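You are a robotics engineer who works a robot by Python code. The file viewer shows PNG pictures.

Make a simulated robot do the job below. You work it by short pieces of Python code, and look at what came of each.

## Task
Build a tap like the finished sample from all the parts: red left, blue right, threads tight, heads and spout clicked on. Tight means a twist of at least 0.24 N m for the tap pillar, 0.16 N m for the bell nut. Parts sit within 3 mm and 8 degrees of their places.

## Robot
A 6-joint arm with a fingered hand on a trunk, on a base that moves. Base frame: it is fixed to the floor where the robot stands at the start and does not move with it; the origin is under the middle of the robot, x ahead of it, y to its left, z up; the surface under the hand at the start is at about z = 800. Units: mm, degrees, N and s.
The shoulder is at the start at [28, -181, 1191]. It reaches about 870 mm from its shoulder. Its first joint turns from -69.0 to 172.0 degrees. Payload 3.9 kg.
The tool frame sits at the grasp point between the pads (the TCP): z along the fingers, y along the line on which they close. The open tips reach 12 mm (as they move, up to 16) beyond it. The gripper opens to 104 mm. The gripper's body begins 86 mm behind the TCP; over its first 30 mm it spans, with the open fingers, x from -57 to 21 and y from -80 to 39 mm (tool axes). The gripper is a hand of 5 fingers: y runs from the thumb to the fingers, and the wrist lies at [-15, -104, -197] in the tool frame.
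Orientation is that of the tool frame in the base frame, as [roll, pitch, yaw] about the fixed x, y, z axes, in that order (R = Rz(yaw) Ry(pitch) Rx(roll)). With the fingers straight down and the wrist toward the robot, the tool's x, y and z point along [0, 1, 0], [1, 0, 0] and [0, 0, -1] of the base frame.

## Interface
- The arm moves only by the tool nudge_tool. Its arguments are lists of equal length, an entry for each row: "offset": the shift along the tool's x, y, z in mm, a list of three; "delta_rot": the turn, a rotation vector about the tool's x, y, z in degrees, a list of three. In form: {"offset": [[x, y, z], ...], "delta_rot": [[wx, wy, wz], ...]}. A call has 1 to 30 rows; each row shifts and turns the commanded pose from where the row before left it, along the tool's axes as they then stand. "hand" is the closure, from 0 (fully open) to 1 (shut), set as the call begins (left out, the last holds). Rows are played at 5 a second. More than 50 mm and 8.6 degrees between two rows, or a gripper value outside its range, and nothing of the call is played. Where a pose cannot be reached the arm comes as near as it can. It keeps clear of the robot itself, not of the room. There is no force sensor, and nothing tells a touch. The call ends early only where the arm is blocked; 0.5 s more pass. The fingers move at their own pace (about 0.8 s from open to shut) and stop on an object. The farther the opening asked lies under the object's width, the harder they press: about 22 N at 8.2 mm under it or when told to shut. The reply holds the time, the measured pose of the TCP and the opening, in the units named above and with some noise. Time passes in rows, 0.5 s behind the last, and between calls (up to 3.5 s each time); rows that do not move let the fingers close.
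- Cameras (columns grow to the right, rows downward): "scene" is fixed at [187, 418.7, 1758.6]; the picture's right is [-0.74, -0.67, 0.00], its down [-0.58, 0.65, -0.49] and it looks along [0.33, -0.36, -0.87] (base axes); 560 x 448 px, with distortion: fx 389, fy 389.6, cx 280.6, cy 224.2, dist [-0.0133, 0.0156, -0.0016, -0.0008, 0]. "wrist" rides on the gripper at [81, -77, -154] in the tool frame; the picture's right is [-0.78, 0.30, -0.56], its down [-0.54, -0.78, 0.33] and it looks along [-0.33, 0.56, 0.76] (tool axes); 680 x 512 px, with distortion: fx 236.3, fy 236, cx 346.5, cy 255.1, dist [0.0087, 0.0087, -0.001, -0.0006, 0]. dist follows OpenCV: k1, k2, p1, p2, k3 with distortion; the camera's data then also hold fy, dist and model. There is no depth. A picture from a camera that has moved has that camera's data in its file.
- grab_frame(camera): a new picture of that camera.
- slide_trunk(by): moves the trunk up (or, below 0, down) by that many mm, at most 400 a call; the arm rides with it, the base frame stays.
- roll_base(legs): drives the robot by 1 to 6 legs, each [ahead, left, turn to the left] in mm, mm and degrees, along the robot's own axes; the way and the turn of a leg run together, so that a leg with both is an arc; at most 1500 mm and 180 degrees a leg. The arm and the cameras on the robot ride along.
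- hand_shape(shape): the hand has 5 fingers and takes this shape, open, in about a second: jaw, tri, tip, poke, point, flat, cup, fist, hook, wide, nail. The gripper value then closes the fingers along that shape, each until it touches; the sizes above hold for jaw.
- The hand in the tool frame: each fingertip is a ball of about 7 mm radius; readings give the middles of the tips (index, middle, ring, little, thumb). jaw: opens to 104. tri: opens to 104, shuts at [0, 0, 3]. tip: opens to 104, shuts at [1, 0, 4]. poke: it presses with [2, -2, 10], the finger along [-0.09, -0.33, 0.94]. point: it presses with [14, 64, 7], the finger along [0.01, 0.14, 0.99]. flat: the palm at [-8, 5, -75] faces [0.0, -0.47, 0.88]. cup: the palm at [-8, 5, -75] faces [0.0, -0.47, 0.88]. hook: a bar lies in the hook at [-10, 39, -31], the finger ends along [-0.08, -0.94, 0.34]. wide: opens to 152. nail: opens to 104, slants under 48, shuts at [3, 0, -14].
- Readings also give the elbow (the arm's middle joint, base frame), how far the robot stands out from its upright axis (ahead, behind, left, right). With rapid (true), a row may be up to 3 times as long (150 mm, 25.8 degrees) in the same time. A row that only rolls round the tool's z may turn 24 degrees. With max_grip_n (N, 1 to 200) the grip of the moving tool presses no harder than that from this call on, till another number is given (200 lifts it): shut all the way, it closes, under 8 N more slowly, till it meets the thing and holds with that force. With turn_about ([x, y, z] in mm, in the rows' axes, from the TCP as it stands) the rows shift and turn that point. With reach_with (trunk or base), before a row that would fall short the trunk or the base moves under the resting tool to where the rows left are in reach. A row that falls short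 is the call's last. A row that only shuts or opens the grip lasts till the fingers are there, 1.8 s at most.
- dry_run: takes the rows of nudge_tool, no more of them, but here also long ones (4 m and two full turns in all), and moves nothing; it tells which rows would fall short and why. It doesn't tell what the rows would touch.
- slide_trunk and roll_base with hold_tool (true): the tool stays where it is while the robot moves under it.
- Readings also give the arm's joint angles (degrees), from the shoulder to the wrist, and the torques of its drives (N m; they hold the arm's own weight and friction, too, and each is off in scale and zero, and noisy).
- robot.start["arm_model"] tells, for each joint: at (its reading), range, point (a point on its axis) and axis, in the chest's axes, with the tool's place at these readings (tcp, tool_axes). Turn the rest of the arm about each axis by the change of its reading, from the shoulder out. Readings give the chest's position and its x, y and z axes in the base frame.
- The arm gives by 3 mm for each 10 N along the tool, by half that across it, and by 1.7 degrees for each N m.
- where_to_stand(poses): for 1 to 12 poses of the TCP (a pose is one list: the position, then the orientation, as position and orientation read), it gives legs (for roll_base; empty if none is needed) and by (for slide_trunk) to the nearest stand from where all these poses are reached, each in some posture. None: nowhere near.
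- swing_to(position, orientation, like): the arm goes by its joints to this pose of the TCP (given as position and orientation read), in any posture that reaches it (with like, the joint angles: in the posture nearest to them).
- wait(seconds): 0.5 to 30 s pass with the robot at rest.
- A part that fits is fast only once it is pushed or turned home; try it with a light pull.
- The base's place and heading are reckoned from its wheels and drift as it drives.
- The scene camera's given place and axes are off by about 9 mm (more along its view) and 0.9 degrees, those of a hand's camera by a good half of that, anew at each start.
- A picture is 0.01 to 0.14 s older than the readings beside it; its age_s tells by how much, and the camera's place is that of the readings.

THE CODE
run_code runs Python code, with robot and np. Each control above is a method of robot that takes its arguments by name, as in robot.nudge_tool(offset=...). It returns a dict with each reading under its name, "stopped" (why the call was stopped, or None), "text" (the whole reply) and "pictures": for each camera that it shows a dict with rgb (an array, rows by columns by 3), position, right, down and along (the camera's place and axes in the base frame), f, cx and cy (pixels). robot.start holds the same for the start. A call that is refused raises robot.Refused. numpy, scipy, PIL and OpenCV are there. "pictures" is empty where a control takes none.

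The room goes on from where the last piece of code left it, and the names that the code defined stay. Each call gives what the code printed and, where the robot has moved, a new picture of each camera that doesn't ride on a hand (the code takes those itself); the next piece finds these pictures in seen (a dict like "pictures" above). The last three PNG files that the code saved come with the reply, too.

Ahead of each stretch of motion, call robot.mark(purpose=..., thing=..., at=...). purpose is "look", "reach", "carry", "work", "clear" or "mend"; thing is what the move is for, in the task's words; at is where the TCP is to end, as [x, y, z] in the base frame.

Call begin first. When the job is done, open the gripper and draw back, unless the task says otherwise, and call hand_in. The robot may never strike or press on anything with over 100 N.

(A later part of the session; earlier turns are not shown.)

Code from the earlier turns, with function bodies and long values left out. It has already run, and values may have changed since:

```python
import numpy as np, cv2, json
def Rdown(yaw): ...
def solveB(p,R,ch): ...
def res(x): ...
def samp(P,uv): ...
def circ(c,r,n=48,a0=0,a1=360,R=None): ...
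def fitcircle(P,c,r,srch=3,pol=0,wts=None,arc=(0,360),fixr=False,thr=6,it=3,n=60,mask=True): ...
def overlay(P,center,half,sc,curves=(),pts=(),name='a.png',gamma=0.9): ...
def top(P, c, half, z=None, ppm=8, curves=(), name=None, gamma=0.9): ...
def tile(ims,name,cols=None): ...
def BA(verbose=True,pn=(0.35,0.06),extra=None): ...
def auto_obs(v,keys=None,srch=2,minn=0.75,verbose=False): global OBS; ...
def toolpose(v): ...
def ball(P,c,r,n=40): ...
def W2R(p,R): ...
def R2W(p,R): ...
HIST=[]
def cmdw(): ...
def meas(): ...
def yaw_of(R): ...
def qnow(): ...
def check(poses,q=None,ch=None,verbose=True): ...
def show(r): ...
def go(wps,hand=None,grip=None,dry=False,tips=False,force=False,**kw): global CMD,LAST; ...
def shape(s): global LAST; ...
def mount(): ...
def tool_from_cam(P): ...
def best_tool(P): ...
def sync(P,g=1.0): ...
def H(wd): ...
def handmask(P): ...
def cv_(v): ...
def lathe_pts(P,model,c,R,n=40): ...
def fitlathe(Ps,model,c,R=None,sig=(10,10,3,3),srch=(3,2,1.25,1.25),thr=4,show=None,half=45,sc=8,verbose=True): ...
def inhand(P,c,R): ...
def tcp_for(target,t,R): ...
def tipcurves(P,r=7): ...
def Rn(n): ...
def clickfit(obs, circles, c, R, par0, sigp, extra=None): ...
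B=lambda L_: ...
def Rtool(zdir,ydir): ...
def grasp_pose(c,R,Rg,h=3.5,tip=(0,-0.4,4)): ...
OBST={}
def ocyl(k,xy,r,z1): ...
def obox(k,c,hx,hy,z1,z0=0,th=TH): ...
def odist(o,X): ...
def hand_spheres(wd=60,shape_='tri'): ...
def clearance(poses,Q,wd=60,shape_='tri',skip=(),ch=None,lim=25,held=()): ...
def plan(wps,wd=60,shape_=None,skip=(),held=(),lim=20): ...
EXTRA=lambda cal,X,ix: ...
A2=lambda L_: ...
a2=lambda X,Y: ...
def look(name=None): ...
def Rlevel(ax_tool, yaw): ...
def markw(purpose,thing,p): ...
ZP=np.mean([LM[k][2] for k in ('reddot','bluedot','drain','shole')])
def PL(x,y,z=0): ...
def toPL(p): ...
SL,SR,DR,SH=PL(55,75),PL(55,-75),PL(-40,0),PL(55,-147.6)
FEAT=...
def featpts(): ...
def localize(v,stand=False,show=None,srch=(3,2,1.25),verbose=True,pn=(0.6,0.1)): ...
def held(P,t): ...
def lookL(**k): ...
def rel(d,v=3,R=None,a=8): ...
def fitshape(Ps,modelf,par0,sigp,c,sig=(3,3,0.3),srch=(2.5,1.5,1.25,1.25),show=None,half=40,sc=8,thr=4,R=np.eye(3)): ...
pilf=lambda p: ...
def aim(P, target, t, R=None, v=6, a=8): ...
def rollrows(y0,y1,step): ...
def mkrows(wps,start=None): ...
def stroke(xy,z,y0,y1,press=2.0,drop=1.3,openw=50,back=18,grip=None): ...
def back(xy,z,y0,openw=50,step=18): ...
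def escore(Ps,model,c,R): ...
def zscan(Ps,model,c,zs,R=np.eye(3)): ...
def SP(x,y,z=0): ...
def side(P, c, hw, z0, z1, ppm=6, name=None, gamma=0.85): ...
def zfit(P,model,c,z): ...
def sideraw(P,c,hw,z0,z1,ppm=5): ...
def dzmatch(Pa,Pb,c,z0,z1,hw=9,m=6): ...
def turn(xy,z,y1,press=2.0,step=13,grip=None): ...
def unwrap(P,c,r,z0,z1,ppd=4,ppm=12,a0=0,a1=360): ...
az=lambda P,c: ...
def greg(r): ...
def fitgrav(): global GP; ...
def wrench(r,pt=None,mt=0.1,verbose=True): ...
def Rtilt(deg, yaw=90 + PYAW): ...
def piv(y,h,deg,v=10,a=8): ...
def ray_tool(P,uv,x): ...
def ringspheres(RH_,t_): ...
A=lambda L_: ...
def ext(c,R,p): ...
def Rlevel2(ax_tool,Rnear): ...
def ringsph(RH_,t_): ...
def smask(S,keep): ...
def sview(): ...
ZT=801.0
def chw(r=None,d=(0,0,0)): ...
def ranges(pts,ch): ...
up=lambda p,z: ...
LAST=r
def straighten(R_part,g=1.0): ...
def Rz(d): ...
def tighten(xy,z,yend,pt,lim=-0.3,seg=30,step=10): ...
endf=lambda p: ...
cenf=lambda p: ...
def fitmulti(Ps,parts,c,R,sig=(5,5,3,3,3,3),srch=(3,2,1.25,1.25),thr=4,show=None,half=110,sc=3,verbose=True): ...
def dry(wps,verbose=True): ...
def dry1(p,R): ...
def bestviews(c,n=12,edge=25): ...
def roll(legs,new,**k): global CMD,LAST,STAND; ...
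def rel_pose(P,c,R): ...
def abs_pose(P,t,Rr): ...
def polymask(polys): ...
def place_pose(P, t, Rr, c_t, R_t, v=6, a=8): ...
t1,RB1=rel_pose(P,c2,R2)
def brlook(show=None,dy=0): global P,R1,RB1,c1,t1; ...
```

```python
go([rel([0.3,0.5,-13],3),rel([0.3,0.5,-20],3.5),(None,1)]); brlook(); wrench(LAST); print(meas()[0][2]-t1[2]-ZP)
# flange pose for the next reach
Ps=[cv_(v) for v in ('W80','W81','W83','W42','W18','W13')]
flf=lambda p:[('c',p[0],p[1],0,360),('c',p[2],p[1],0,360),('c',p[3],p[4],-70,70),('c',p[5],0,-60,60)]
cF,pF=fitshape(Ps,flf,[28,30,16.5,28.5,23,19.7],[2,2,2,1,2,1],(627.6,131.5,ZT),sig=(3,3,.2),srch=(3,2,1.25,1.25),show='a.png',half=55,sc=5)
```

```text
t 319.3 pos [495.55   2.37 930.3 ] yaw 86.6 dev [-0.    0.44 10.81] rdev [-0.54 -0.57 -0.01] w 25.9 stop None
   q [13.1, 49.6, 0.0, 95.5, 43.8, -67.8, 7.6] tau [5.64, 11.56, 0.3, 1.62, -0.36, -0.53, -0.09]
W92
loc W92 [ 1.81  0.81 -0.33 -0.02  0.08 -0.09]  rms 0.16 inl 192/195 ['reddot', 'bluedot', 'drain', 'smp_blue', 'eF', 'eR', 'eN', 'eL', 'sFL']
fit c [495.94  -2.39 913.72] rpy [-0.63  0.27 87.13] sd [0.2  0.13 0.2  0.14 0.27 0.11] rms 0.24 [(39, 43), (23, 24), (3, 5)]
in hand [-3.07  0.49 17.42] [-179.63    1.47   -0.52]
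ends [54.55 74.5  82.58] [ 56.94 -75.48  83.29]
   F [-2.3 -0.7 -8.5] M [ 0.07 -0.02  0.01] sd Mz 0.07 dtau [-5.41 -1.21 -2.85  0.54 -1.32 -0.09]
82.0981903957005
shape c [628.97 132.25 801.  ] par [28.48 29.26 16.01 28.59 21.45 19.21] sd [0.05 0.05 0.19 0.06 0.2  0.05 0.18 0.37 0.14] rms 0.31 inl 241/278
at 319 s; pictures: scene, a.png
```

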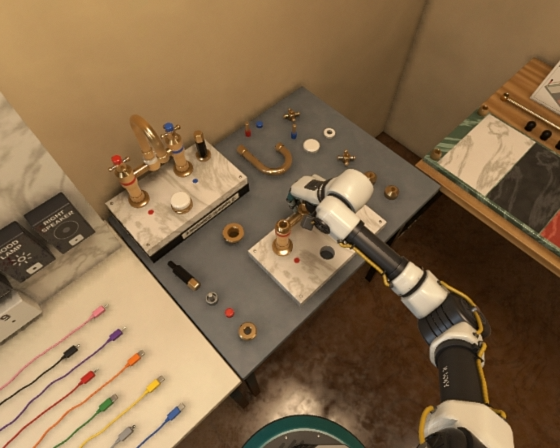

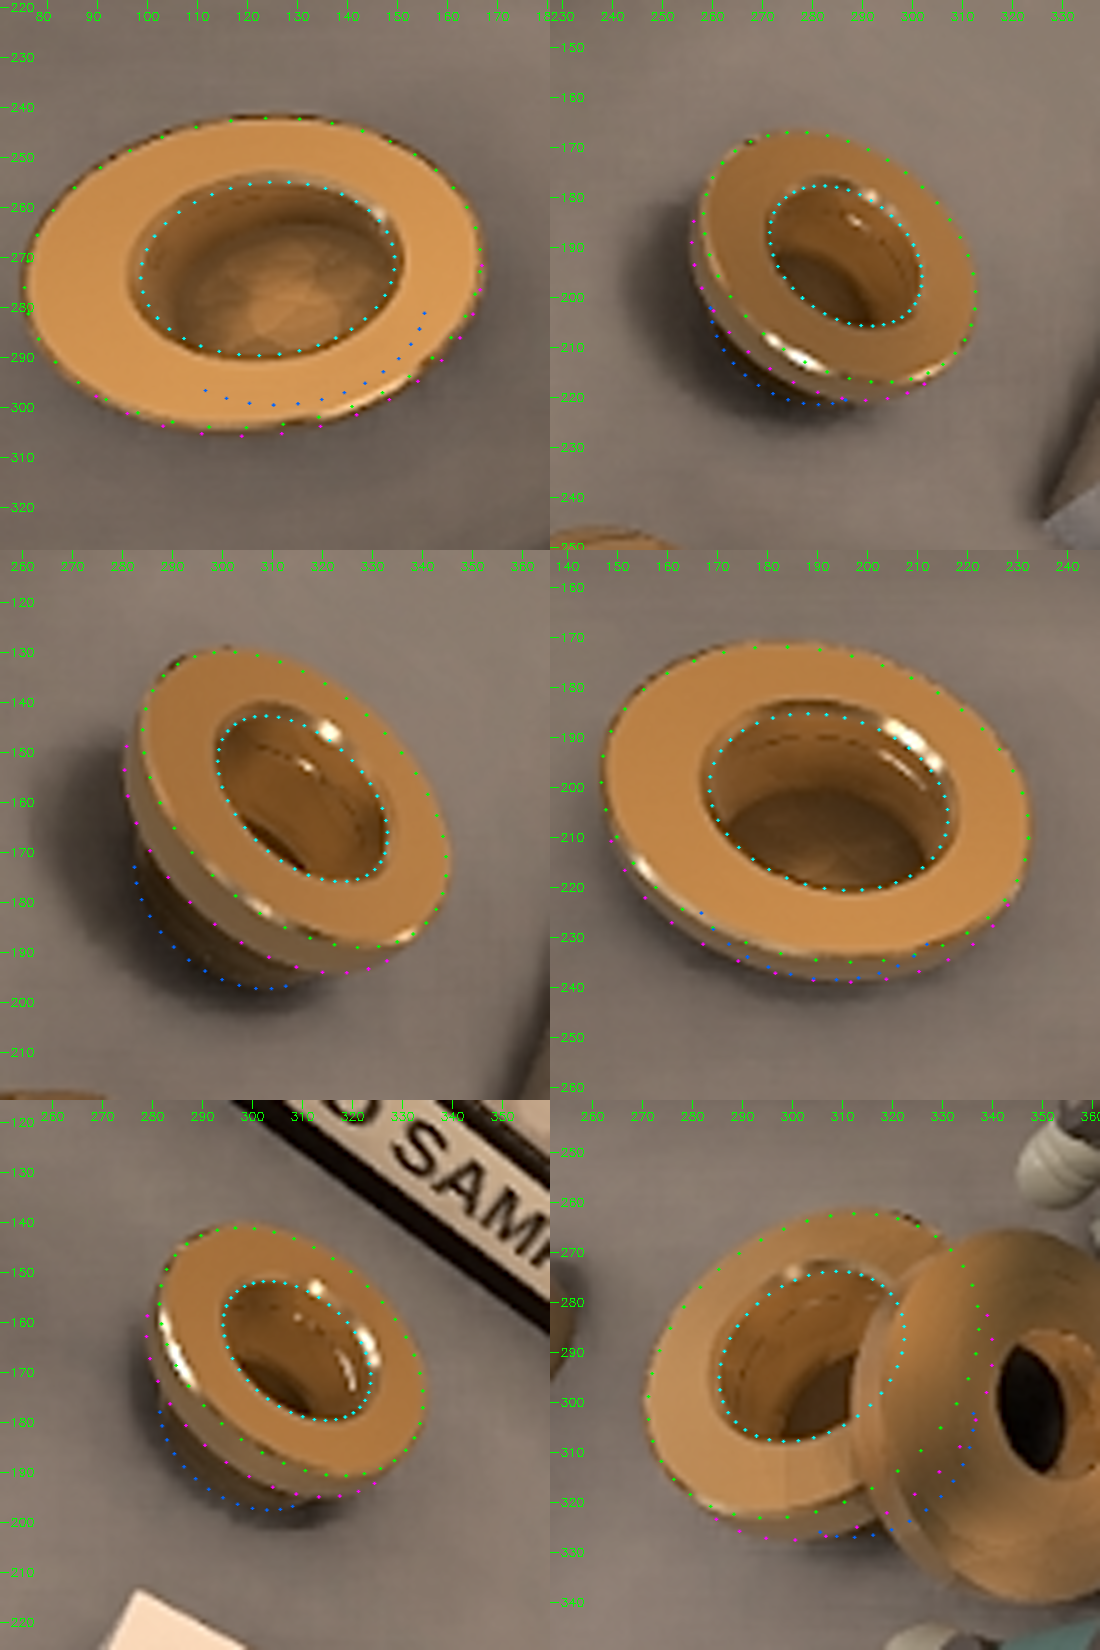

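```python
ocyl('brR',SL,20,ZP+122);ocyl('brB',SR,20,ZP+122);ocyl('brC',PL(55,0),9,ZP+142);ocyl('brH',PL(55,0),17.5,ZP+112); obox('brT',PL(55,0),11,75,ZP+108,ZP+84)
ocyl('flange',cF,28.6,830.5)
p0=cmdw()[0]; yF=80
w1=[(p0+[0,0,10],cmdw()[1],10,8),(None,1),(p0+[0,0,30],86.2,14,8),(p0+[0,2,72],86,24,8)]
w2=[((545,55,992),84,34,8),((610,115,945),yF,36,8),((*cF[:2],895),yF,30,8),((*cF[:2],862),yF,18,8)]
plan(w1+w2+[((*cF[:2],829),yF,10,8)],wd=74); dry(w1+w2+[((*cF[:2],829),yF,10,8)])
for y in (20,40,60,80,100,120): print(y,solveB(up(DR,838),Rdown(y),chw()),solveB(up(DR,880),Rdown(y),chw()))
```

```text
model q min [ 13.  14.  58.   9. -85.   4.] max [ 39.  55.  98.  50. -59.  11.] bad []
clear brC/curl 4@0, flange/tip 7@19, brR/tip 12@9, brB/curl 14@0, flange/thumb 14@19, brH/curl 15@1, flange/fing 15@19, brC/fing 16@1, brT/curl 17@1, plate/thumb 17@19, plate/tip 18@19, table/tip 18@19, brH/tip 19@3
20 rows
20 every row is in reach
20 [  2.    32.29  98.13  -2.87 -86.96  73.05] [  2.81  36.28 103.95   1.14 -93.45  73.27]
40 [ -5.92  40.71 102.84   8.13 -73.89  62.44] [ -6.81  47.41 108.92  13.58 -78.76  65.95]
60 [-13.23  50.77 104.3   21.16 -58.45  50.37] [-18.14  62.46 110.17  26.18 -58.35  59.78]
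80 [-17.98  59.92 102.86  38.32 -44.04  31.02] None
100 [-16.69  65.36  98.91  64.54 -38.98  -2.33] None
120 [ -7.26  63.84  90.53  86.24 -50.68 -38.86] [-13.24  75.24  95.53  94.74 -44.46 -35.03]
at 319 s; pictures: scene
```

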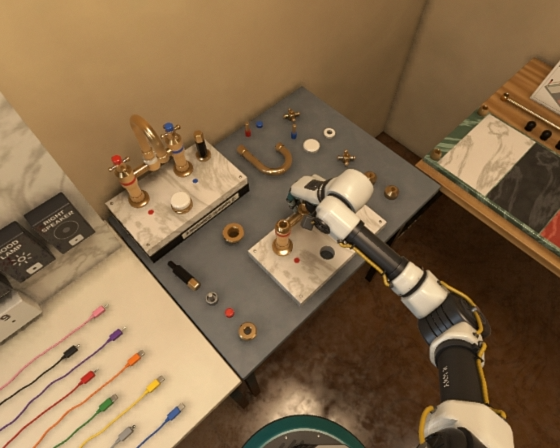

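```python
yF=50
w2=[((548,50,995),78,34,8),((612,112,950),58,36,8),((*cF[:2],897),yF,30,8),((*cF[:2],862),yF,18,8)]
plan(w1+w2+[((*cF[:2],829),yF,10,8)],wd=74)
if dry(w1+w2+[((*cF[:2],829),yF,10,8)]):
    markw('clear','bridge body',p0+[0,0,72])
    go([(p0+[0,0,10],cmdw()[1],10,8)]); go(w1[1:],hand=H(74))
    markw('reach','drain flange',up(cF,829)); go(w2)
    P=lookL(); FLG=[('c',28.5,29.3,0,360),('c',16.0,29.3,0,360),('c',28.6,21.5,-70,70)]
    c,R=fitlathe([P],FLG,cF,sig=(3,3,.3,.3),show='a.png',half=100,sc=4); print(P['tw'][0])
```

```text
model q min [ 13.   8.  52. -17. -86.   7.] max [ 41.  55.  98.  50. -61.  41.] bad []
clear brC/curl 4@0, flange/tip 7@19, brB/curl 14@0, flange/thumb 14@19, brH/curl 15@1, flange/fing 15@19, brC/fing 16@1, brT/curl 17@1, brR/tip 17@9, table/tip 18@19, brH/tip 19@3
20 rows
20 every row is in reach
t 320.0 pos [496.35   2.27 932.7 ] yaw 86.7 dev [0.8  0.34 3.21] rdev [-0.19  0.22  0.07] w 23.8 stop None
   q [13.2, 50.1, 0.0, 95.9, 44.5, -68.6, 8.1] tau [12.22, 16.03, 0.26, 4.52, -1.9, 0.67, -0.09]
t 322.4 pos [495.55   3.67 994.9 ] yaw 85.8 dev [ 0.   -0.26  3.41] rdev [-0.1   0.01 -0.22] w 74.3 stop None
   q [17.1, 55.6, 0.0, 99.9, 50.0, -75.1, 12.5] tau [11.19, 13.84, 0.36, 3.43, -0.82, 0.66, -0.07]
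t 324.9 pos [632.43 129.55 863.3 ] yaw 50.0 dev [ 3.46 -2.69  1.3 ] rdev [ 0.03  0.5  -0.02] w 73.2 stop None
   q [41.1, 8.1, 0.0, 57.4, -16.2, -67.9, 38.7] tau [17.59, 3.2, 0.33, 6.98, -1.18, 0.55, -0.04]
W93
loc W93 [ 1.38  1.23  0.98 -0.19  0.03  0.04]  rms 0.28 inl 64/82 ['smp_red', 'smp_blue', 'eL', 'sFL']
fit c [629.35 131.95 800.99] tilt [-0.02  0.  ] sd [0.16 0.24 0.27 0.27 0.29] rms 0.34 inl 43/61
[632.05 127.35 863.68]
at 325 s; pictures: scene, a.png
```

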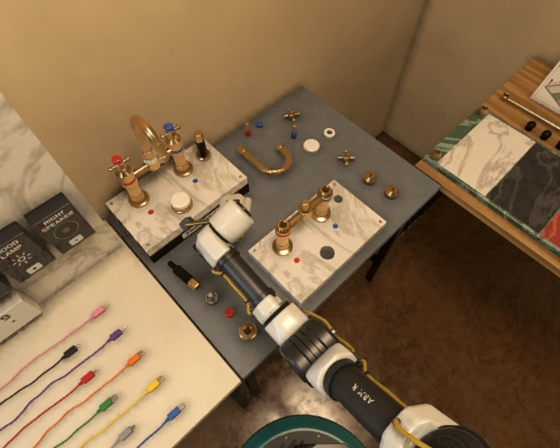

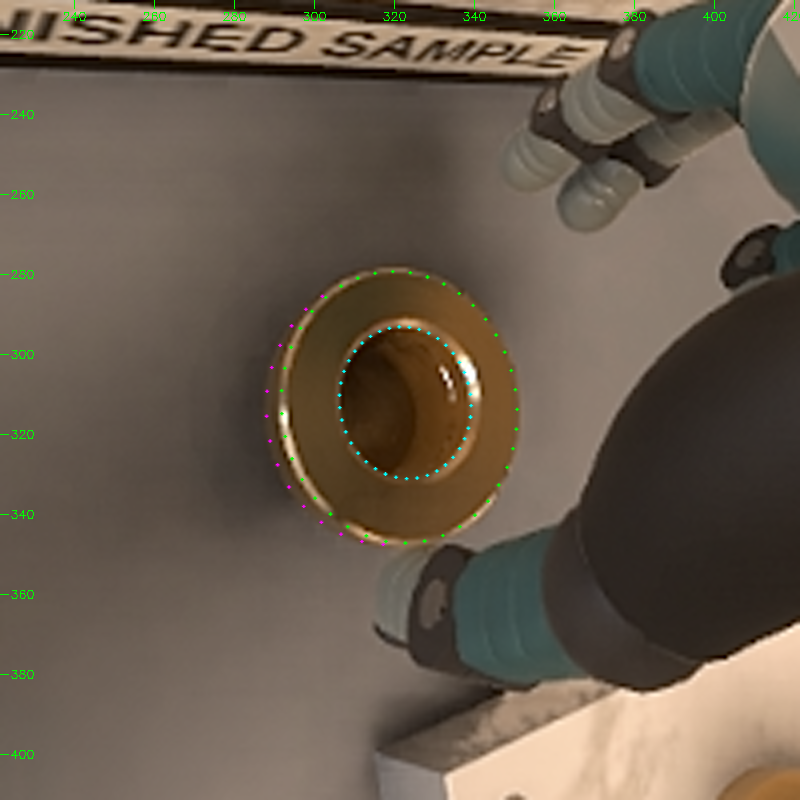

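```python
cF=(c+cF)/2
a=aim(P,up(cF,829),np.zeros(3),yF); go([(a[0]+[0,0,14],yF,12,8),(a[0],yF,8,8)],tips=True)
P=lookL(); c,R=fitlathe([P],FLG,cF,sig=(3,3,3,.1),show='a.png',half=100,sc=4); inhand(P,c,R); print(P['tw'][0])
```

```text
t 326.1 pos [628.15 136.07 829.5 ] yaw 50.0 dev [ 2.08 -0.93  2.18] rdev [ 0.03  0.5  -0.02] w 73.2 stop None
   q [39.4, 7.1, 0.0, 53.9, -17.9, -63.2, 41.1] tau [16.86, 2.6, 0.24, 6.72, -1.25, 0.58, 0.02]
   tips [[7.6, 44.0, 3.7], [-8.1, 44.1, 4.4], [-24.7, -7.0, -55.6], [-36.3, -9.5, -62.4], [0.0, -44.1, 3.3]]
W94
loc W94 [ 1.86  0.36  0.48 -0.04  0.14  0.06]  rms 0.19 inl 46/52 ['smp_blue', 'eF']
fit c [629.07 133.06 801.78] tilt [0. 0.] sd [0.11 0.31 0.47 0.1  0.1 ] rms 0.30 inl 54/59
in hand [-0.05  2.51 27.6 ] axis [-0.01 -0.01 -1.  ] tilt 0.5
[627.42 134.72 829.39]
at 326 s; pictures: scene, a.png
```

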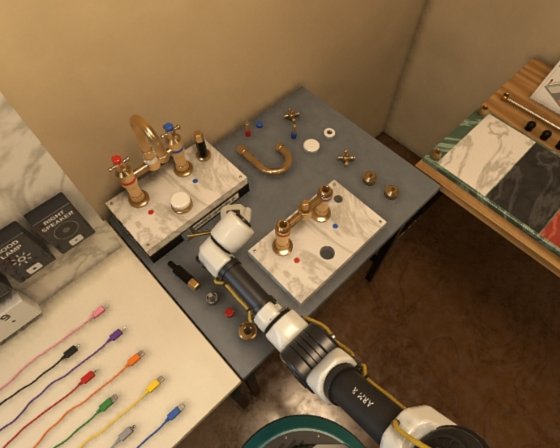

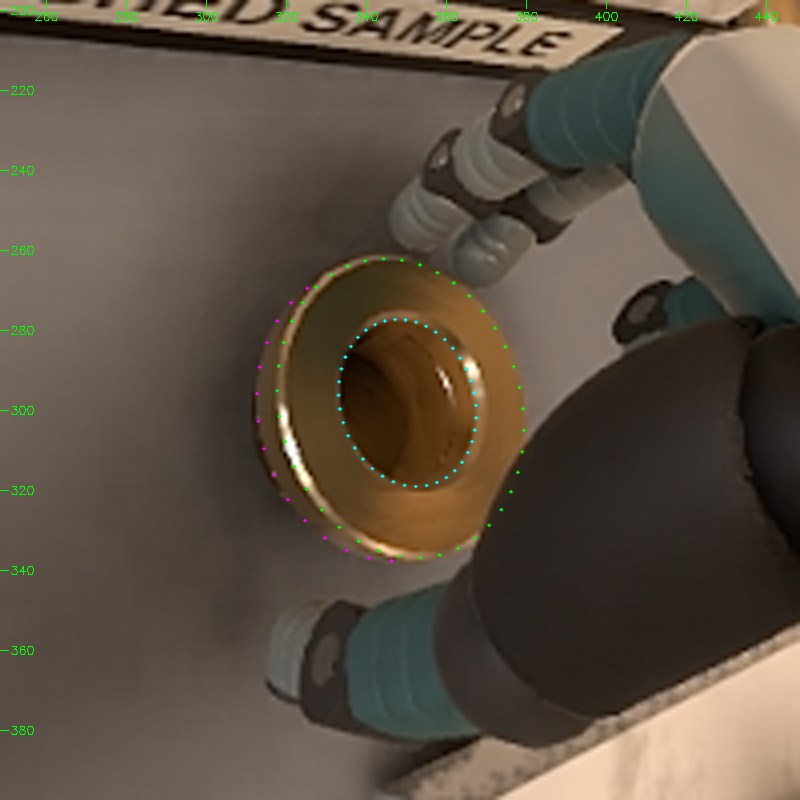

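```python
go([rel(cmdw()[1]@[0,1.5,0]),(None,2)],hand=1,tips=True)
P=lookL(verbose=False); c,R=fitlathe([P],FLG,c,sig=(3,3,3,3)); inhand(P,c,R)
markw('carry','drain flange',up(DR,838)); OBST.pop('flange')
go([rel([0,0,12],6),rel([-8,6,48],14)],tips=True)
P=lookL(verbose=False); c,R=fitlathe([P],FLG,held(P,np.array([0,0,27.6])),sig=(3,3,3,3),show='a.png',half=100,sc=4); tF,aF=inhand(P,c,R)
```

```text
t 327.2 pos [630.45 134.56 830.1 ] yaw 50.0 dev [ 3.23 -1.47  2.78] rdev [ 0.1   0.43 -0.02] w 52.3 stop None
   q [39.7, 7.2, 0.0, 53.4, -17.8, -62.9, 41.1] tau [17.51, 3.19, 0.29, 6.77, -1.15, 0.43, -0.04]
   tips [[9.1, 30.8, 4.5], [-8.4, 32.0, 4.4], [-24.7, -7.0, -55.6], [-36.3, -9.5, -62.4], [-0.5, -36.5, 3.4]]
W95
fit c [628.1  133.44 802.14] tilt [-1.29  1.55] sd [0.5  1.08 0.9  0.89 0.97] rms 0.12 inl 24/27
in hand [-2.69 -0.56 26.49] axis [ 0.03  0.   -1.  ] tilt 1.8
t 328.8 pos [620.88 142.9  877.9 ] yaw 50.0 dev [1.66 0.86 2.58] rdev [ 0.1   0.43 -0.02] w 44.4 stop None
   q [38.6, 7.0, 0.0, 64.9, -16.7, -73.0, 38.0] tau [18.78, 3.52, 0.35, 6.98, -1.27, 0.75, -0.06]
   tips [[9.2, 29.5, 4.0], [-8.4, 30.8, 3.8], [-25.2, -4.6, -64.4], [-36.7, -5.8, -70.7], [0.1, -33.5, 2.7]]
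W96
fit c [618.92 140.72 851.34] tilt [0.14 1.27] sd [0.45 0.88 0.8  0.74 0.83] rms 0.24 inl 41/44
in hand [-0.9  -0.75 27.32] axis [ 0.01  0.01 -1.  ] tilt 0.8
at 329 s; pictures: scene, a.png
```

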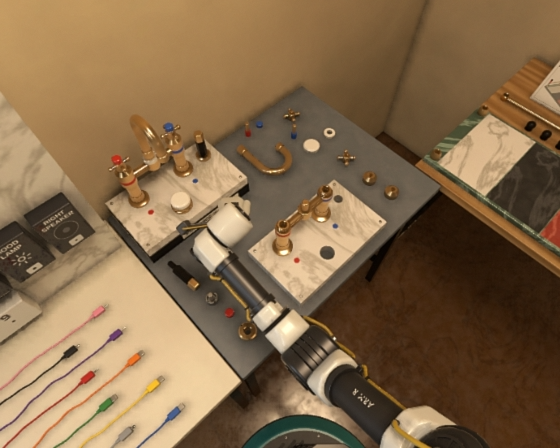

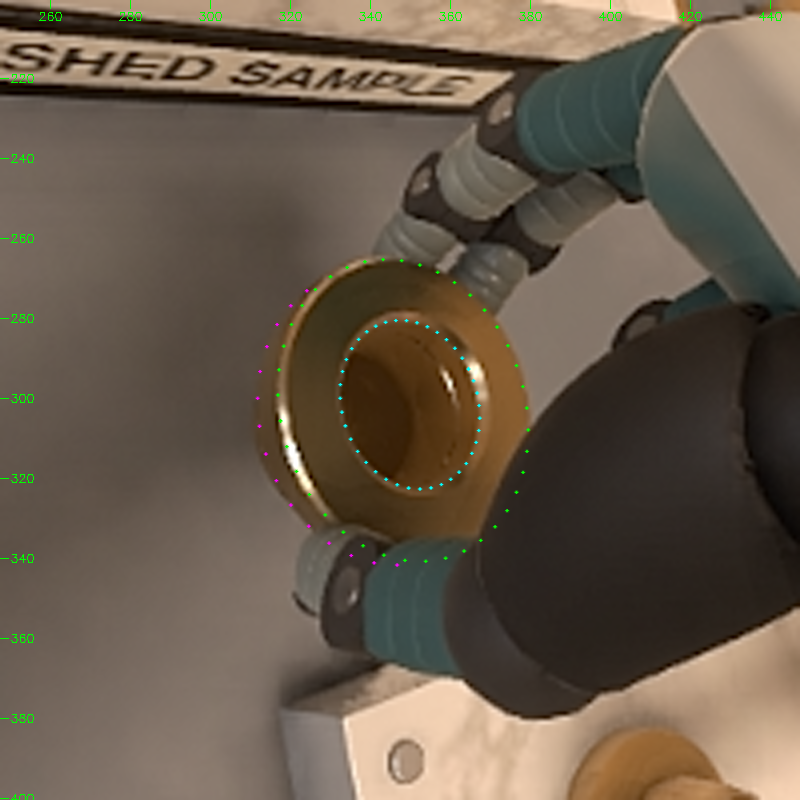

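```python
yD=25; RD=Rlevel(aF,yD); pD=tcp_for(up(DR,ZP+5),tF,RD)+[-1,0,-2]
w=[((570,165,885),48,26,8),((490,170,888),42,30,8),((425,125,888),34,30,8),((402,50,884),28,28,8),(pD+[0,0,10],RD,20,8),(pD,RD,8,8)]
plan(w,wd=57)
if dry(w):
    go(w,tips=True); P=lookL(); c,R=fitlathe([P],FLG,held(P,tF),Rn(P['tw'][1]@aF),sig=(2,2,2,2),show='a.png',half=100,sc=4); tF,aF=inhand(P,c,R); print(c-DR)
```

```text
model q min [ -1.   5.  71. -22. -96.  39.] max [ 35.  38. 111.   3. -75.  72.] bad []
clear brR/curl 12@4, brR/fing 15@7, pilL/fing 17@7, plate/tip 18@16
17 rows
17 every row is in reach
t 332.7 pos [400.95   3.53 864.1 ] yaw 25.0 dev [ 0.72 -0.77  2.98] rdev [-0.12  0.37 -0.02] w 43.6 stop None
   q [-0.1, 36.3, 0.0, 104.5, 0.9, -88.4, 71.0] tau [8.61, 11.24, 0.24, 5.76, -1.67, 0.39, -0.03]
   tips [[7.9, 29.8, 3.3], [-8.4, 30.8, 3.8], [-26.6, -3.9, -64.9], [-36.7, -5.8, -70.7], [0.1, -33.5, 2.7]]
W97
loc W97 [ 1.54  0.61  0.61 -0.07  0.06 -0.08]  rms 0.15 inl 104/114 ['reddot', 'bluedot', 'drain', 'shole', 'eR', 'eN', 'eL']
fit c [397.55   4.14 836.77] tilt [ 0.21 -0.9 ] sd [0.5  0.73 0.7  0.7  0.91] rms 0.33 inl 33/37
in hand [-0.63 -0.95 27.34] axis [-0.01  0.01 -1.  ] tilt 0.6
[-2.89 -0.27  5.98]
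at 333 s; pictures: scene, a.png
```

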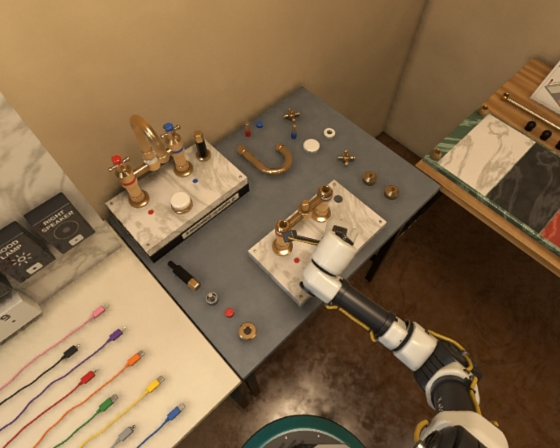

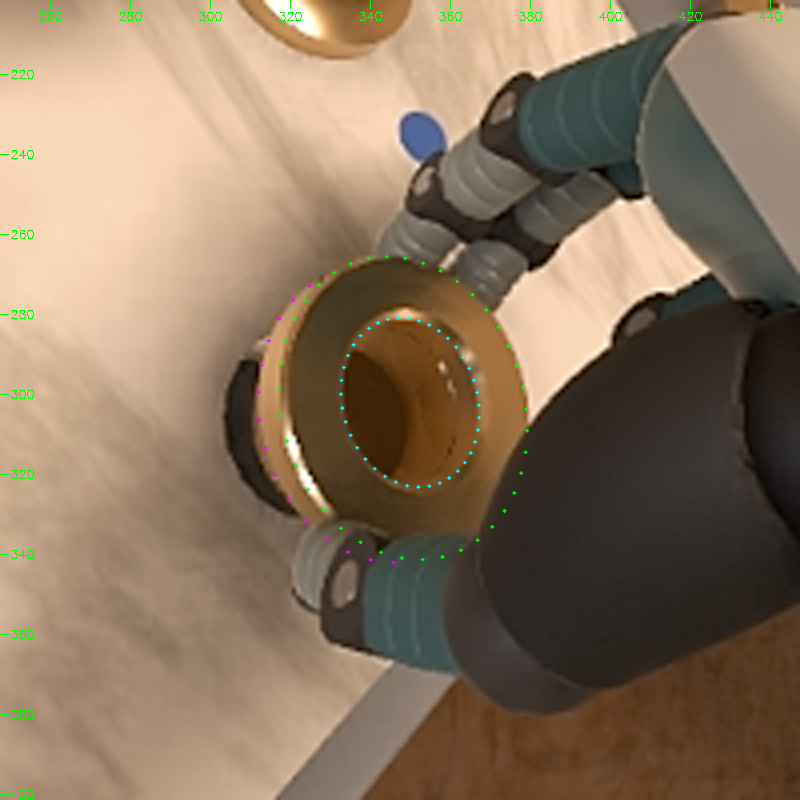

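```python
def nudge_to(c,target,g=0.8,v=3,R=None):
    d=np.array(target,float)-c; d[:2]*=g; return rel(d,v,R)
def lk(model,t,a,ref,sig=(2,2,2,2),show='a.png',half=100,sc=4,**k):
    global P,c,R
    P=lookL(**k); c,R=fitlathe([P],model,held(P,t),Rn(P['tw'][1]@a),sig=sig,show=show,half=half,sc=sc); t,a=inhand(P,c,R); print('off',c-ref); return t,a
go([nudge_to(c,up(DR,ZP+1.5))]); tF,aF=lk(FLG,tF,aF,DR,sig=(1,1,1,1))
```

```text
t 333.6 pos [401.75   4.03 861.  ] yaw 25.1 dev [-0.79 -0.49  4.37] rdev [-0.21  0.32  0.08] w 43.6 stop None
   q [0.3, 35.5, 0.0, 103.6, 0.2, -87.8, 70.5] tau [8.1, 11.05, 0.27, 5.54, -1.55, 0.42, 0.03]
W98
loc W98 [ 1.45  0.2   0.27 -0.04  0.08 -0.02]  rms 0.16 inl 107/116 ['reddot', 'bluedot', 'drain', 'shole', 'eR', 'eN', 'eL']
fit c [399.75   4.71 833.04] tilt [ 0.43 -0.18] sd [0.36 0.51 0.51 0.53 0.66] rms 0.30 inl 36/43
in hand [-0.64 -1.01 27.66] axis [-0.01  0.01 -1.  ] tilt 1.1
off [-0.69  0.29  2.26]
at 334 s; pictures: scene, a.png
```

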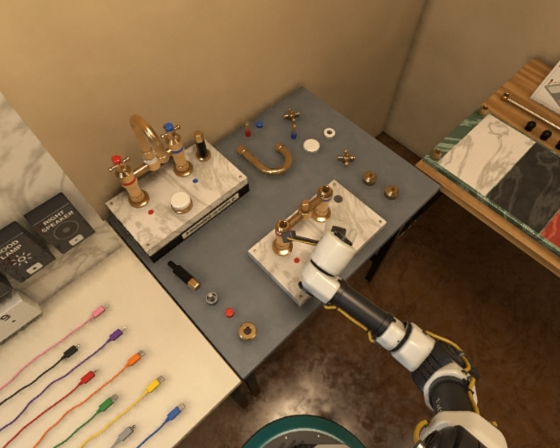

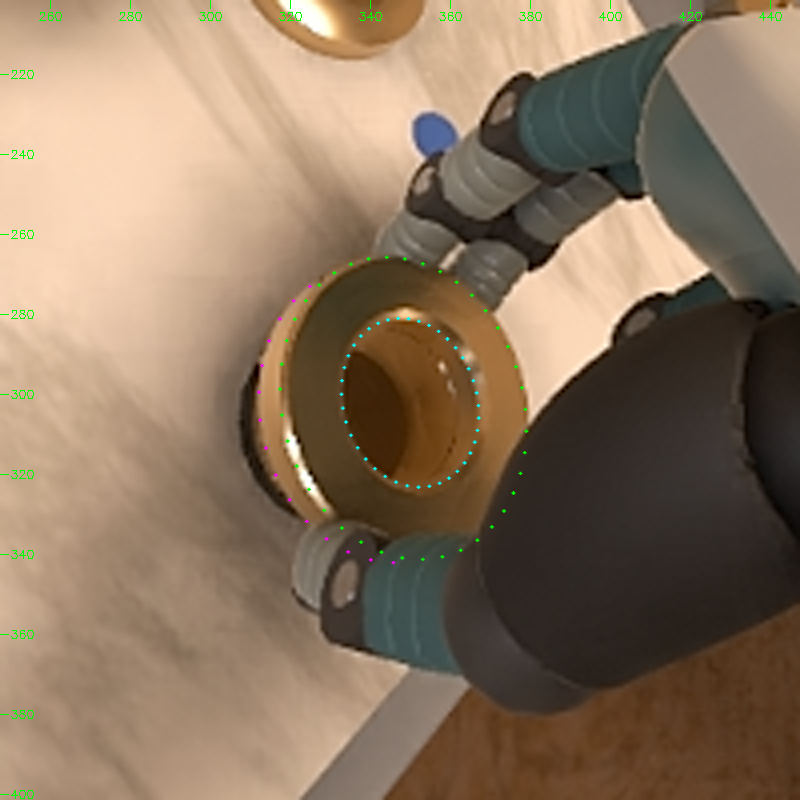

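```python
go([rel([0.4,-0.2,-7],2.5),rel([0.4,-0.2,-18.5],4)]); tF,aF=lk(FLG,tF,aF,DR,sig=(1,1,2,2)); wrench(LAST); print(P['tw'][0])
Ps=[cv_(v) for v in ('W81','W83','W84','W13','W2')]
stf=lambda p:[('c',p[0],p[1],-120,120),('c',p[2],p[1],-120,120),('c',p[3],p[4],0,360),('c',p[0],0,-60,60),('s',p[3]+.4,24,42,(1,-1))]
cT,pT=fitshape(Ps,stf,[15,20,12.5,5,46],[2,3,2,1,4],(538,293,ZT),sig=(4,4,.2),srch=(6,4,3,2,1.25,1.25),show='b.png',half=45,sc=6)
```

```text
t 335.1 pos [402.36   4.72 842.7 ] yaw 24.7 dev [-0.59  0.41  4.57] rdev [-0.03  0.19 -0.32] w 43.3 stop None
   q [0.5, 33.4, 0.0, 100.6, -1.8, -85.2, 70.4] tau [8.17, 9.93, 0.28, 4.7, -1.45, 0.25, -0.08]
W99
loc W99 [ 0.67  0.94  0.64 -0.07 -0.02 -0.01]  rms 0.21 inl 99/115 ['reddot', 'bluedot', 'shole', 'eF', 'eR', 'eN']
fit c [400.13   4.68 814.27] tilt [ 0.24 -0.83] sd [0.46 0.68 0.68 0.67 0.81] rms 0.22 inl 33/34
in hand [-1.05 -1.57 27.95] axis [-0.03  0.01 -1.  ] tilt 1.7
off [ -0.31   0.27 -16.51]
   F [ 0.1 -1.7 -1.3] M [-0.01  0.    0.08] sd Mz 0.06 dtau [-0.39  0.17 -0.67 -0.11 -0.05 -0.08]
[401.56   3.88 842.23]
shape c [538.36 297.31 801.06] par [14.91 19.75 12.47  4.72 43.31] sd [0.04 0.03 0.15 0.04 0.17 0.05 0.03 0.16] rms 0.30 inl 324/371
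at 335 s; pictures: scene, a.png, b.png
```

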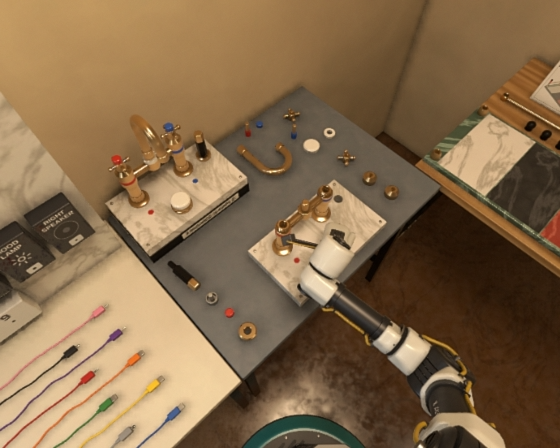

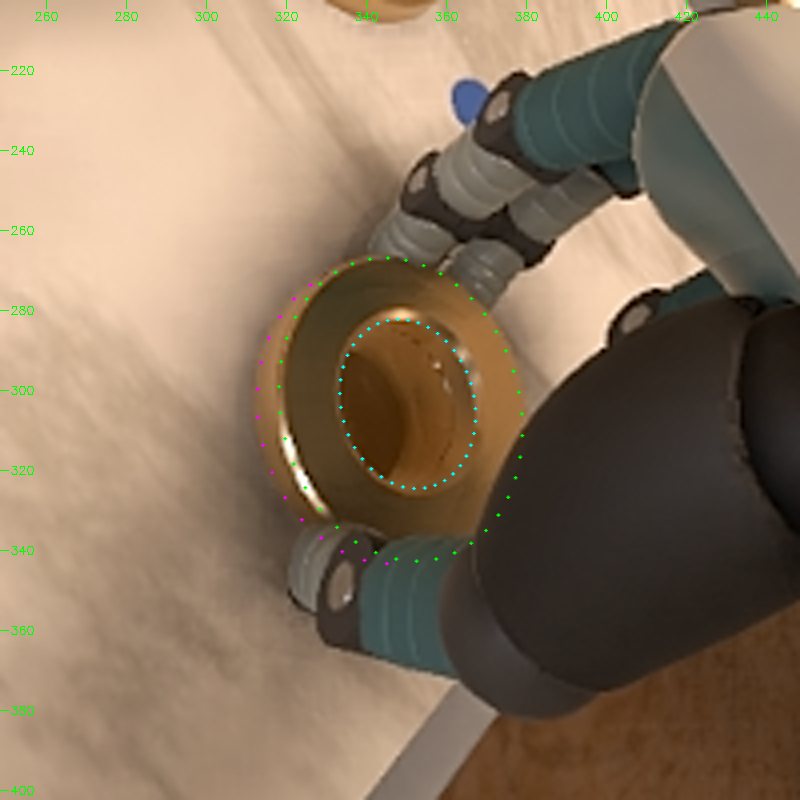

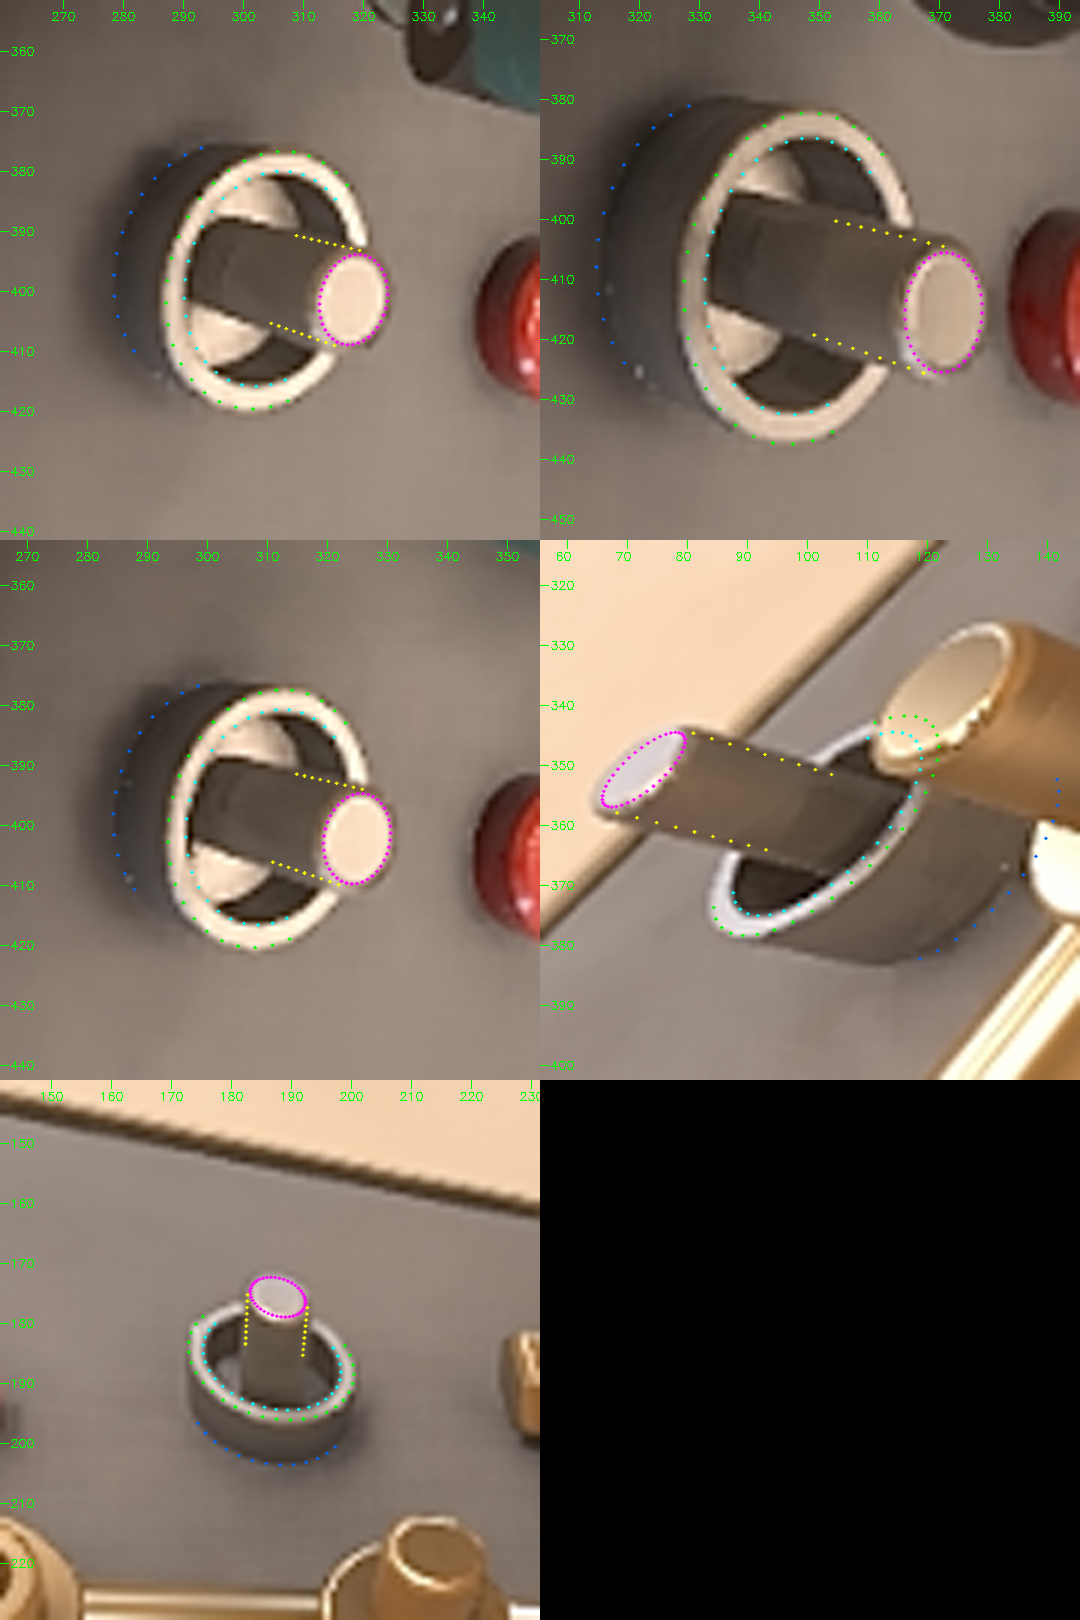

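```python
FEAT.pop('drain'); ocyl('flange',DR,28.6,ZP+8); ocyl('strainer',cT,15,821); ocyl('strpost',cT,5.5,844.5)
p0=cmdw()[0]; markw('clear','drain flange',p0+[0,0,40])
go([(None,2),(p0+[0,0,14],25,10,8),(p0+[4,14,42],27,20,8)],hand=H(68))
P=lookL(); c,R=fitlathe([P],FLG,up(DR,ZP-21.5),sig=(1,1,3,1),show='a.png',half=100,sc=4); print(c-DR)
```

```text
t 338.2 pos [408.11  19.3  882.8 ] yaw 26.7 dev [1.17 0.99 2.67] rdev [-0.14  0.27 -0.32] w 66.9 stop None
   q [2.8, 34.6, 0.0, 106.7, 0.6, -92.4, 67.4] tau [8.88, 9.79, 0.28, 4.95, -1.42, 0.4, -0.09]
W100
loc W100 [ 0.93  0.6  -0.42 -0.11  0.03  0.08]  rms 0.17 inl 115/123 ['reddot', 'shole', 'eF', 'eN', 'eL', 'sFL', 'sNL']
fit c [399.58   5.11 809.86] tilt [-0.31  0.13] sd [0.35 0.56 0.65 0.54 0.62] rms 0.28 inl 55/67
[ -0.86   0.7  -20.92]
at 338 s; pictures: scene, a.png
```

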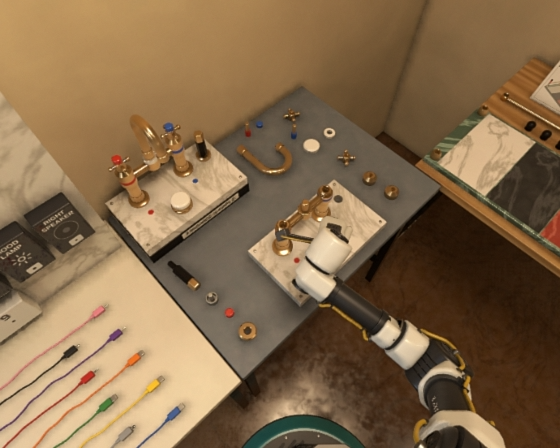

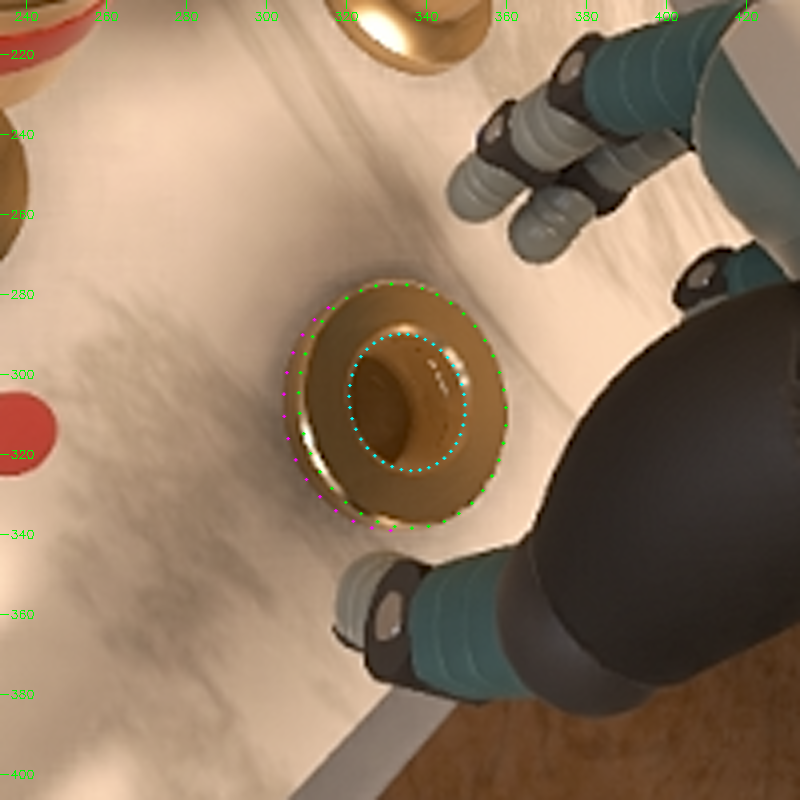

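```python
yT=95
w=[((410,80,890),33,32,8),((440,170,895),55,36,8),((500,262,888),85,36,8),((*cT[:2],868),yT,22,8)]
plan(w+[((*cT[:2],839),yT,8,8)],wd=30)
STR=[('c',14.9,19.75,-120,120),('c',12.5,19.75,-120,120),('c',4.75,43.3,0,360),('c',14.9,0,-60,60),('s',5.2,24,42,(1,-1))]
if dry(w+[((*cT[:2],839),yT,8,8)]):
    markw('reach','strainer',up(cT,839)); go(w,hand=H(30),tips=True)
    P=lookL(); c,R=fitlathe([P],STR,cT,sig=(3,3,.3,.3),show='a.png',half=60,sc=6); print(P['tw'][0]); inhand(P,c,R)
```

```text
model q min [  2.  -3.  94. -11. -95.  -5.] max [ 20.  31. 115.  -0. -74.  64.] bad []
clear strainer/tip 8@15, strpost/tip 9@15, strpost/thumb 13@15, strpost/fing 14@15, spray/tip 15@15
16 rows
16 every row is in reach
t 341.3 pos [541.46 297.4  869.9 ] yaw 94.6 dev [3.1  0.09 1.9 ] rdev [-0.23  0.38 -0.42] w 28.8 stop None
   q [20.9, -3.7, 0.0, 97.1, -1.1, -80.1, -4.6] tau [12.98, 0.41, 0.34, 6.67, -0.67, 0.83, 0.0]
   tips [[8.8, 21.4, 3.9], [-8.5, 22.0, 3.8], [-24.5, -6.5, -55.3], [-35.9, -8.4, -62.5], [0.0, -22.4, 3.3]]
W101
loc W101 [ 0.43  0.04  0.86 -0.06  0.01 -0.02]  rms 0.15 inl 59/61 ['smp_red', 'eF', 'eL', 'sFL']
fit c [538.13 297.22 801.09] tilt [0.07 0.12] sd [0.17 0.16 0.29 0.23 0.26] rms 0.28 inl 53/64
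[540.35 295.52 869.94]
in hand [ 2.1  -1.54 68.86] axis [-0.01 -0.01 -1.  ] tilt 0.4
at 341 s; pictures: scene, a.png
```

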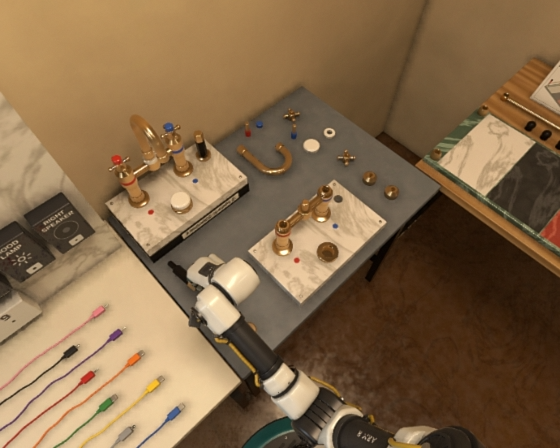

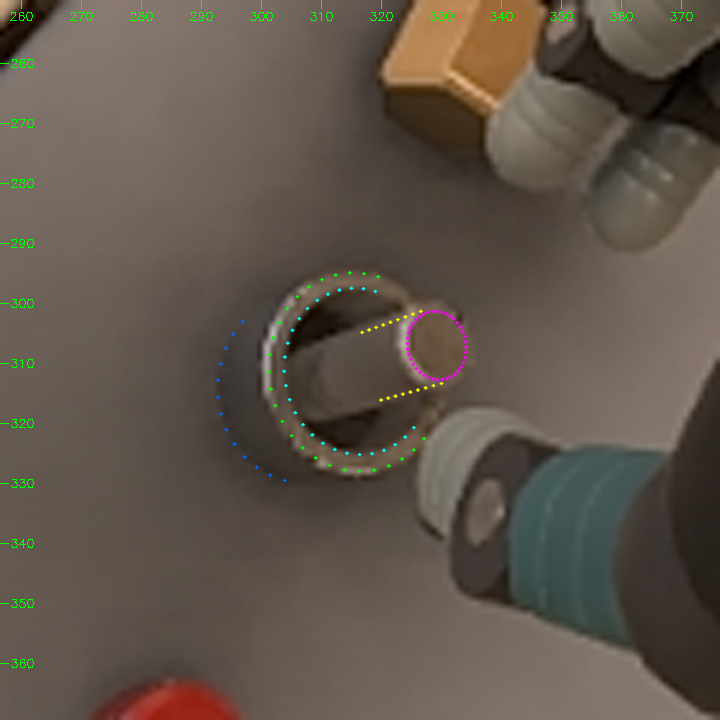

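```python
cT=(c+cT)/2; shape('tip')
print([ (r['width'],r['fingertips'][0],r['fingertips'][4]) for _,_,r in HIST if r['shape']=='tip'][:12])
a=aim(P,up(cT,839.5),np.array([1.,0,0]),yT); d=a[0]-cmdw()[0]; print(d)
go([(None,1),(a[0]+[0,0,14],yT,8,8),(a[0],yT,6,8)],hand=H(26),tips=True)
P=lookL(); c,R=fitlathe([P],STR,cT,sig=(3,3,.3,.3),show='a.png',half=60,sc=6); print(P['tw'][0]); inhand(P,c,R);
```

```text
tip 104.1 [[0.1, 58.1, 2.8], [-9.1, -4.4, -43.9], [-24.5, -6.5, -55.3], [-35.9, -8.4, -62.5], [0.7, -59.0, 1.5]] None
[(65.5, [0.5, 40.5, 3.5], [-0.1, -41.2, 3.6]), (65.5, [0.5, 40.5, 3.5], [-0.1, -41.2, 3.6]), (53.4, [0.4, 32.0, 4.2], [2.0, -36.3, 3.5]), (47.1, [-0.2, 28.9, 4.3], [0.4, -34.1, 3.2]), (47.1, [-0.2, 28.9, 4.3], [0.4, -34.1, 3.2]), (46.8, [-0.2, 28.9, 4.3], [0.4, -34.1, 3.2]), (46.8, [-0.2, 28.9, 4.3], [-0.8, -34.0, 2.5]), (46.2, [-0.2, 28.9, 4.3], [-0.8, -34.0, 2.5]), (42.2, [0.1, 26.3, 4.2], [1.1, -30.2, 3.0]), (42.2, [0.1, 26.3, 4.2], [1.1, -30.2, 3.0]), (42.2, [0.1, 26.3, 4.2], [1.1, -30.2, 3.0]), (42.2, [1.1, 25.6, 4.2], [0.4, -29.8, 2.6])]
[ -2.03   0.75 -30.44]
t 346.2 pos [538.37 298.31 839.6 ] yaw 94.6 dev [2.03 0.25 2.04] rdev [-0.12  0.19 -0.42] w 25.5 stop None
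   q [18.8, -3.7, 0.0, 94.4, -1.1, -75.3, -4.5] tau [12.68, -0.46, 0.27, 6.77, -0.72, 0.7, -0.05]
   tips [[0.6, 20.1, 3.4], [-8.6, -4.8, -47.3], [-24.5, -6.5, -55.3], [-35.9, -8.4, -62.5], [-0.4, -20.3, 2.4]]
W102
loc W102 [ 1.45  0.17 -0.33 -0.05  0.08 -0.02]  rms 0.20 inl 59/65 ['smp_red', 'smp_blue', 'eL']
fit c [536.8  297.74 801.19] tilt [0.06 0.31] sd [0.18 0.18 0.28 0.23 0.22] rms 0.32 inl 61/72
[536.29 296.86 840.89]
in hand [ 0.97  0.81 39.69] axis [-0.01 -0.   -1.  ] tilt 0.3
at 346 s; pictures: scene, a.png
```

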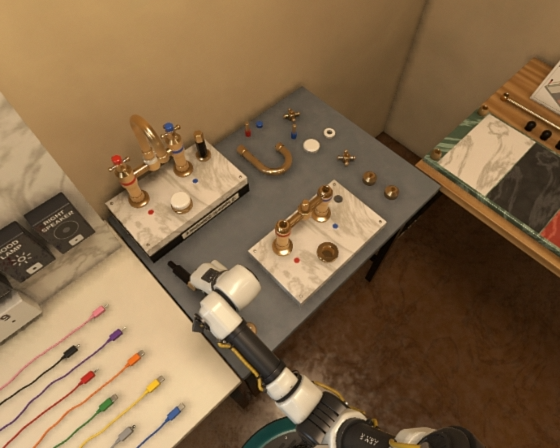

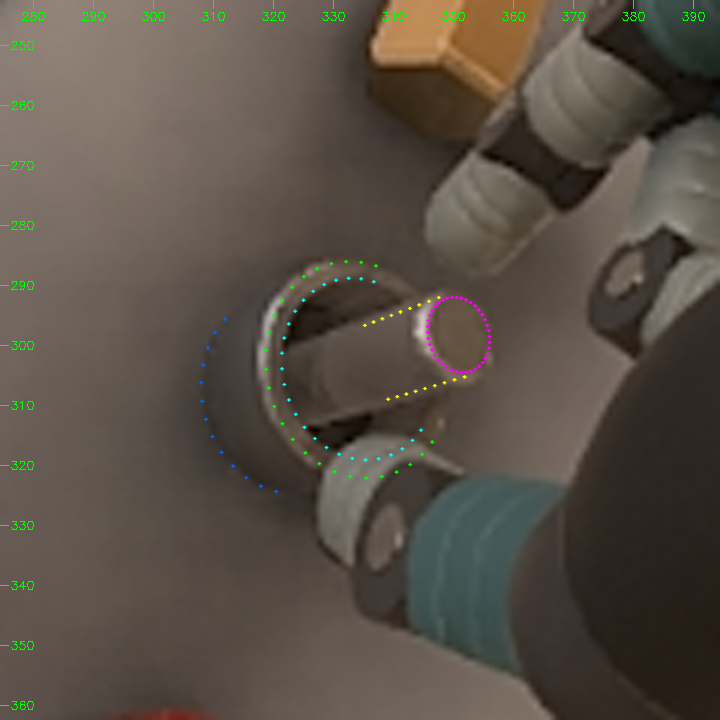

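```python
go([rel(cmdw()[1]@[0.3,0.4,1.0]),(None,4)],hand=1,grip=12,tips=True)
markw('carry','strainer',up(DR,850)); OBST.pop('strainer');OBST.pop('strpost')
go([rel([0,0,10],5),rel([-8,-8,48],14)],tips=True)
tT,aT=lk(STR,np.array([.5,0,38.7]),np.array([0,0,-1.]),cT,sig=(2,2,2,4),half=60,sc=6,verbose=False)
```

```text
t 347.6 pos [538.76 297.51 839.2 ] yaw 94.5 dev [ 2.06 -0.88  2.64] rdev [-0.03  0.4  -0.52] w 11.3 stop None
   q [18.9, -3.8, 0.0, 94.1, -1.2, -75.1, -4.5] tau [12.94, -0.08, 0.29, 6.9, -0.73, 0.77, -0.04]
   tips [[2.0, 11.4, 3.1], [-8.6, -4.8, -50.5], [-24.7, -8.0, -59.6], [-36.0, -8.7, -64.7], [0.4, -10.8, 2.3]]
t 349.1 pos [530.93 289.64 887.  ] yaw 94.5 dev [ 2.23 -0.75  2.44] rdev [-0.22  0.28 -0.52] w 10.6 stop None
   q [20.5, -2.8, 0.0, 101.2, -0.3, -83.8, -4.4] tau [13.8, -0.02, 0.27, 6.35, -0.66, 0.68, -0.03]
   tips [[2.0, 11.4, 3.1], [-7.1, -3.2, -59.1], [-25.3, -4.4, -66.0], [-36.9, -6.6, -69.8], [1.3, -10.6, 1.8]]
W103
fit c [530.4  291.15 849.29] tilt [1.14 1.73] sd [0.37 0.28 0.94 0.57 0.41] rms 0.18 inl 54/56
in hand [ 2.21  0.11 37.2 ] axis [-0.02  0.03 -1.  ] tilt 2.1
off [-7.84 -6.11 48.22]
at 349 s; pictures: scene, a.png
```

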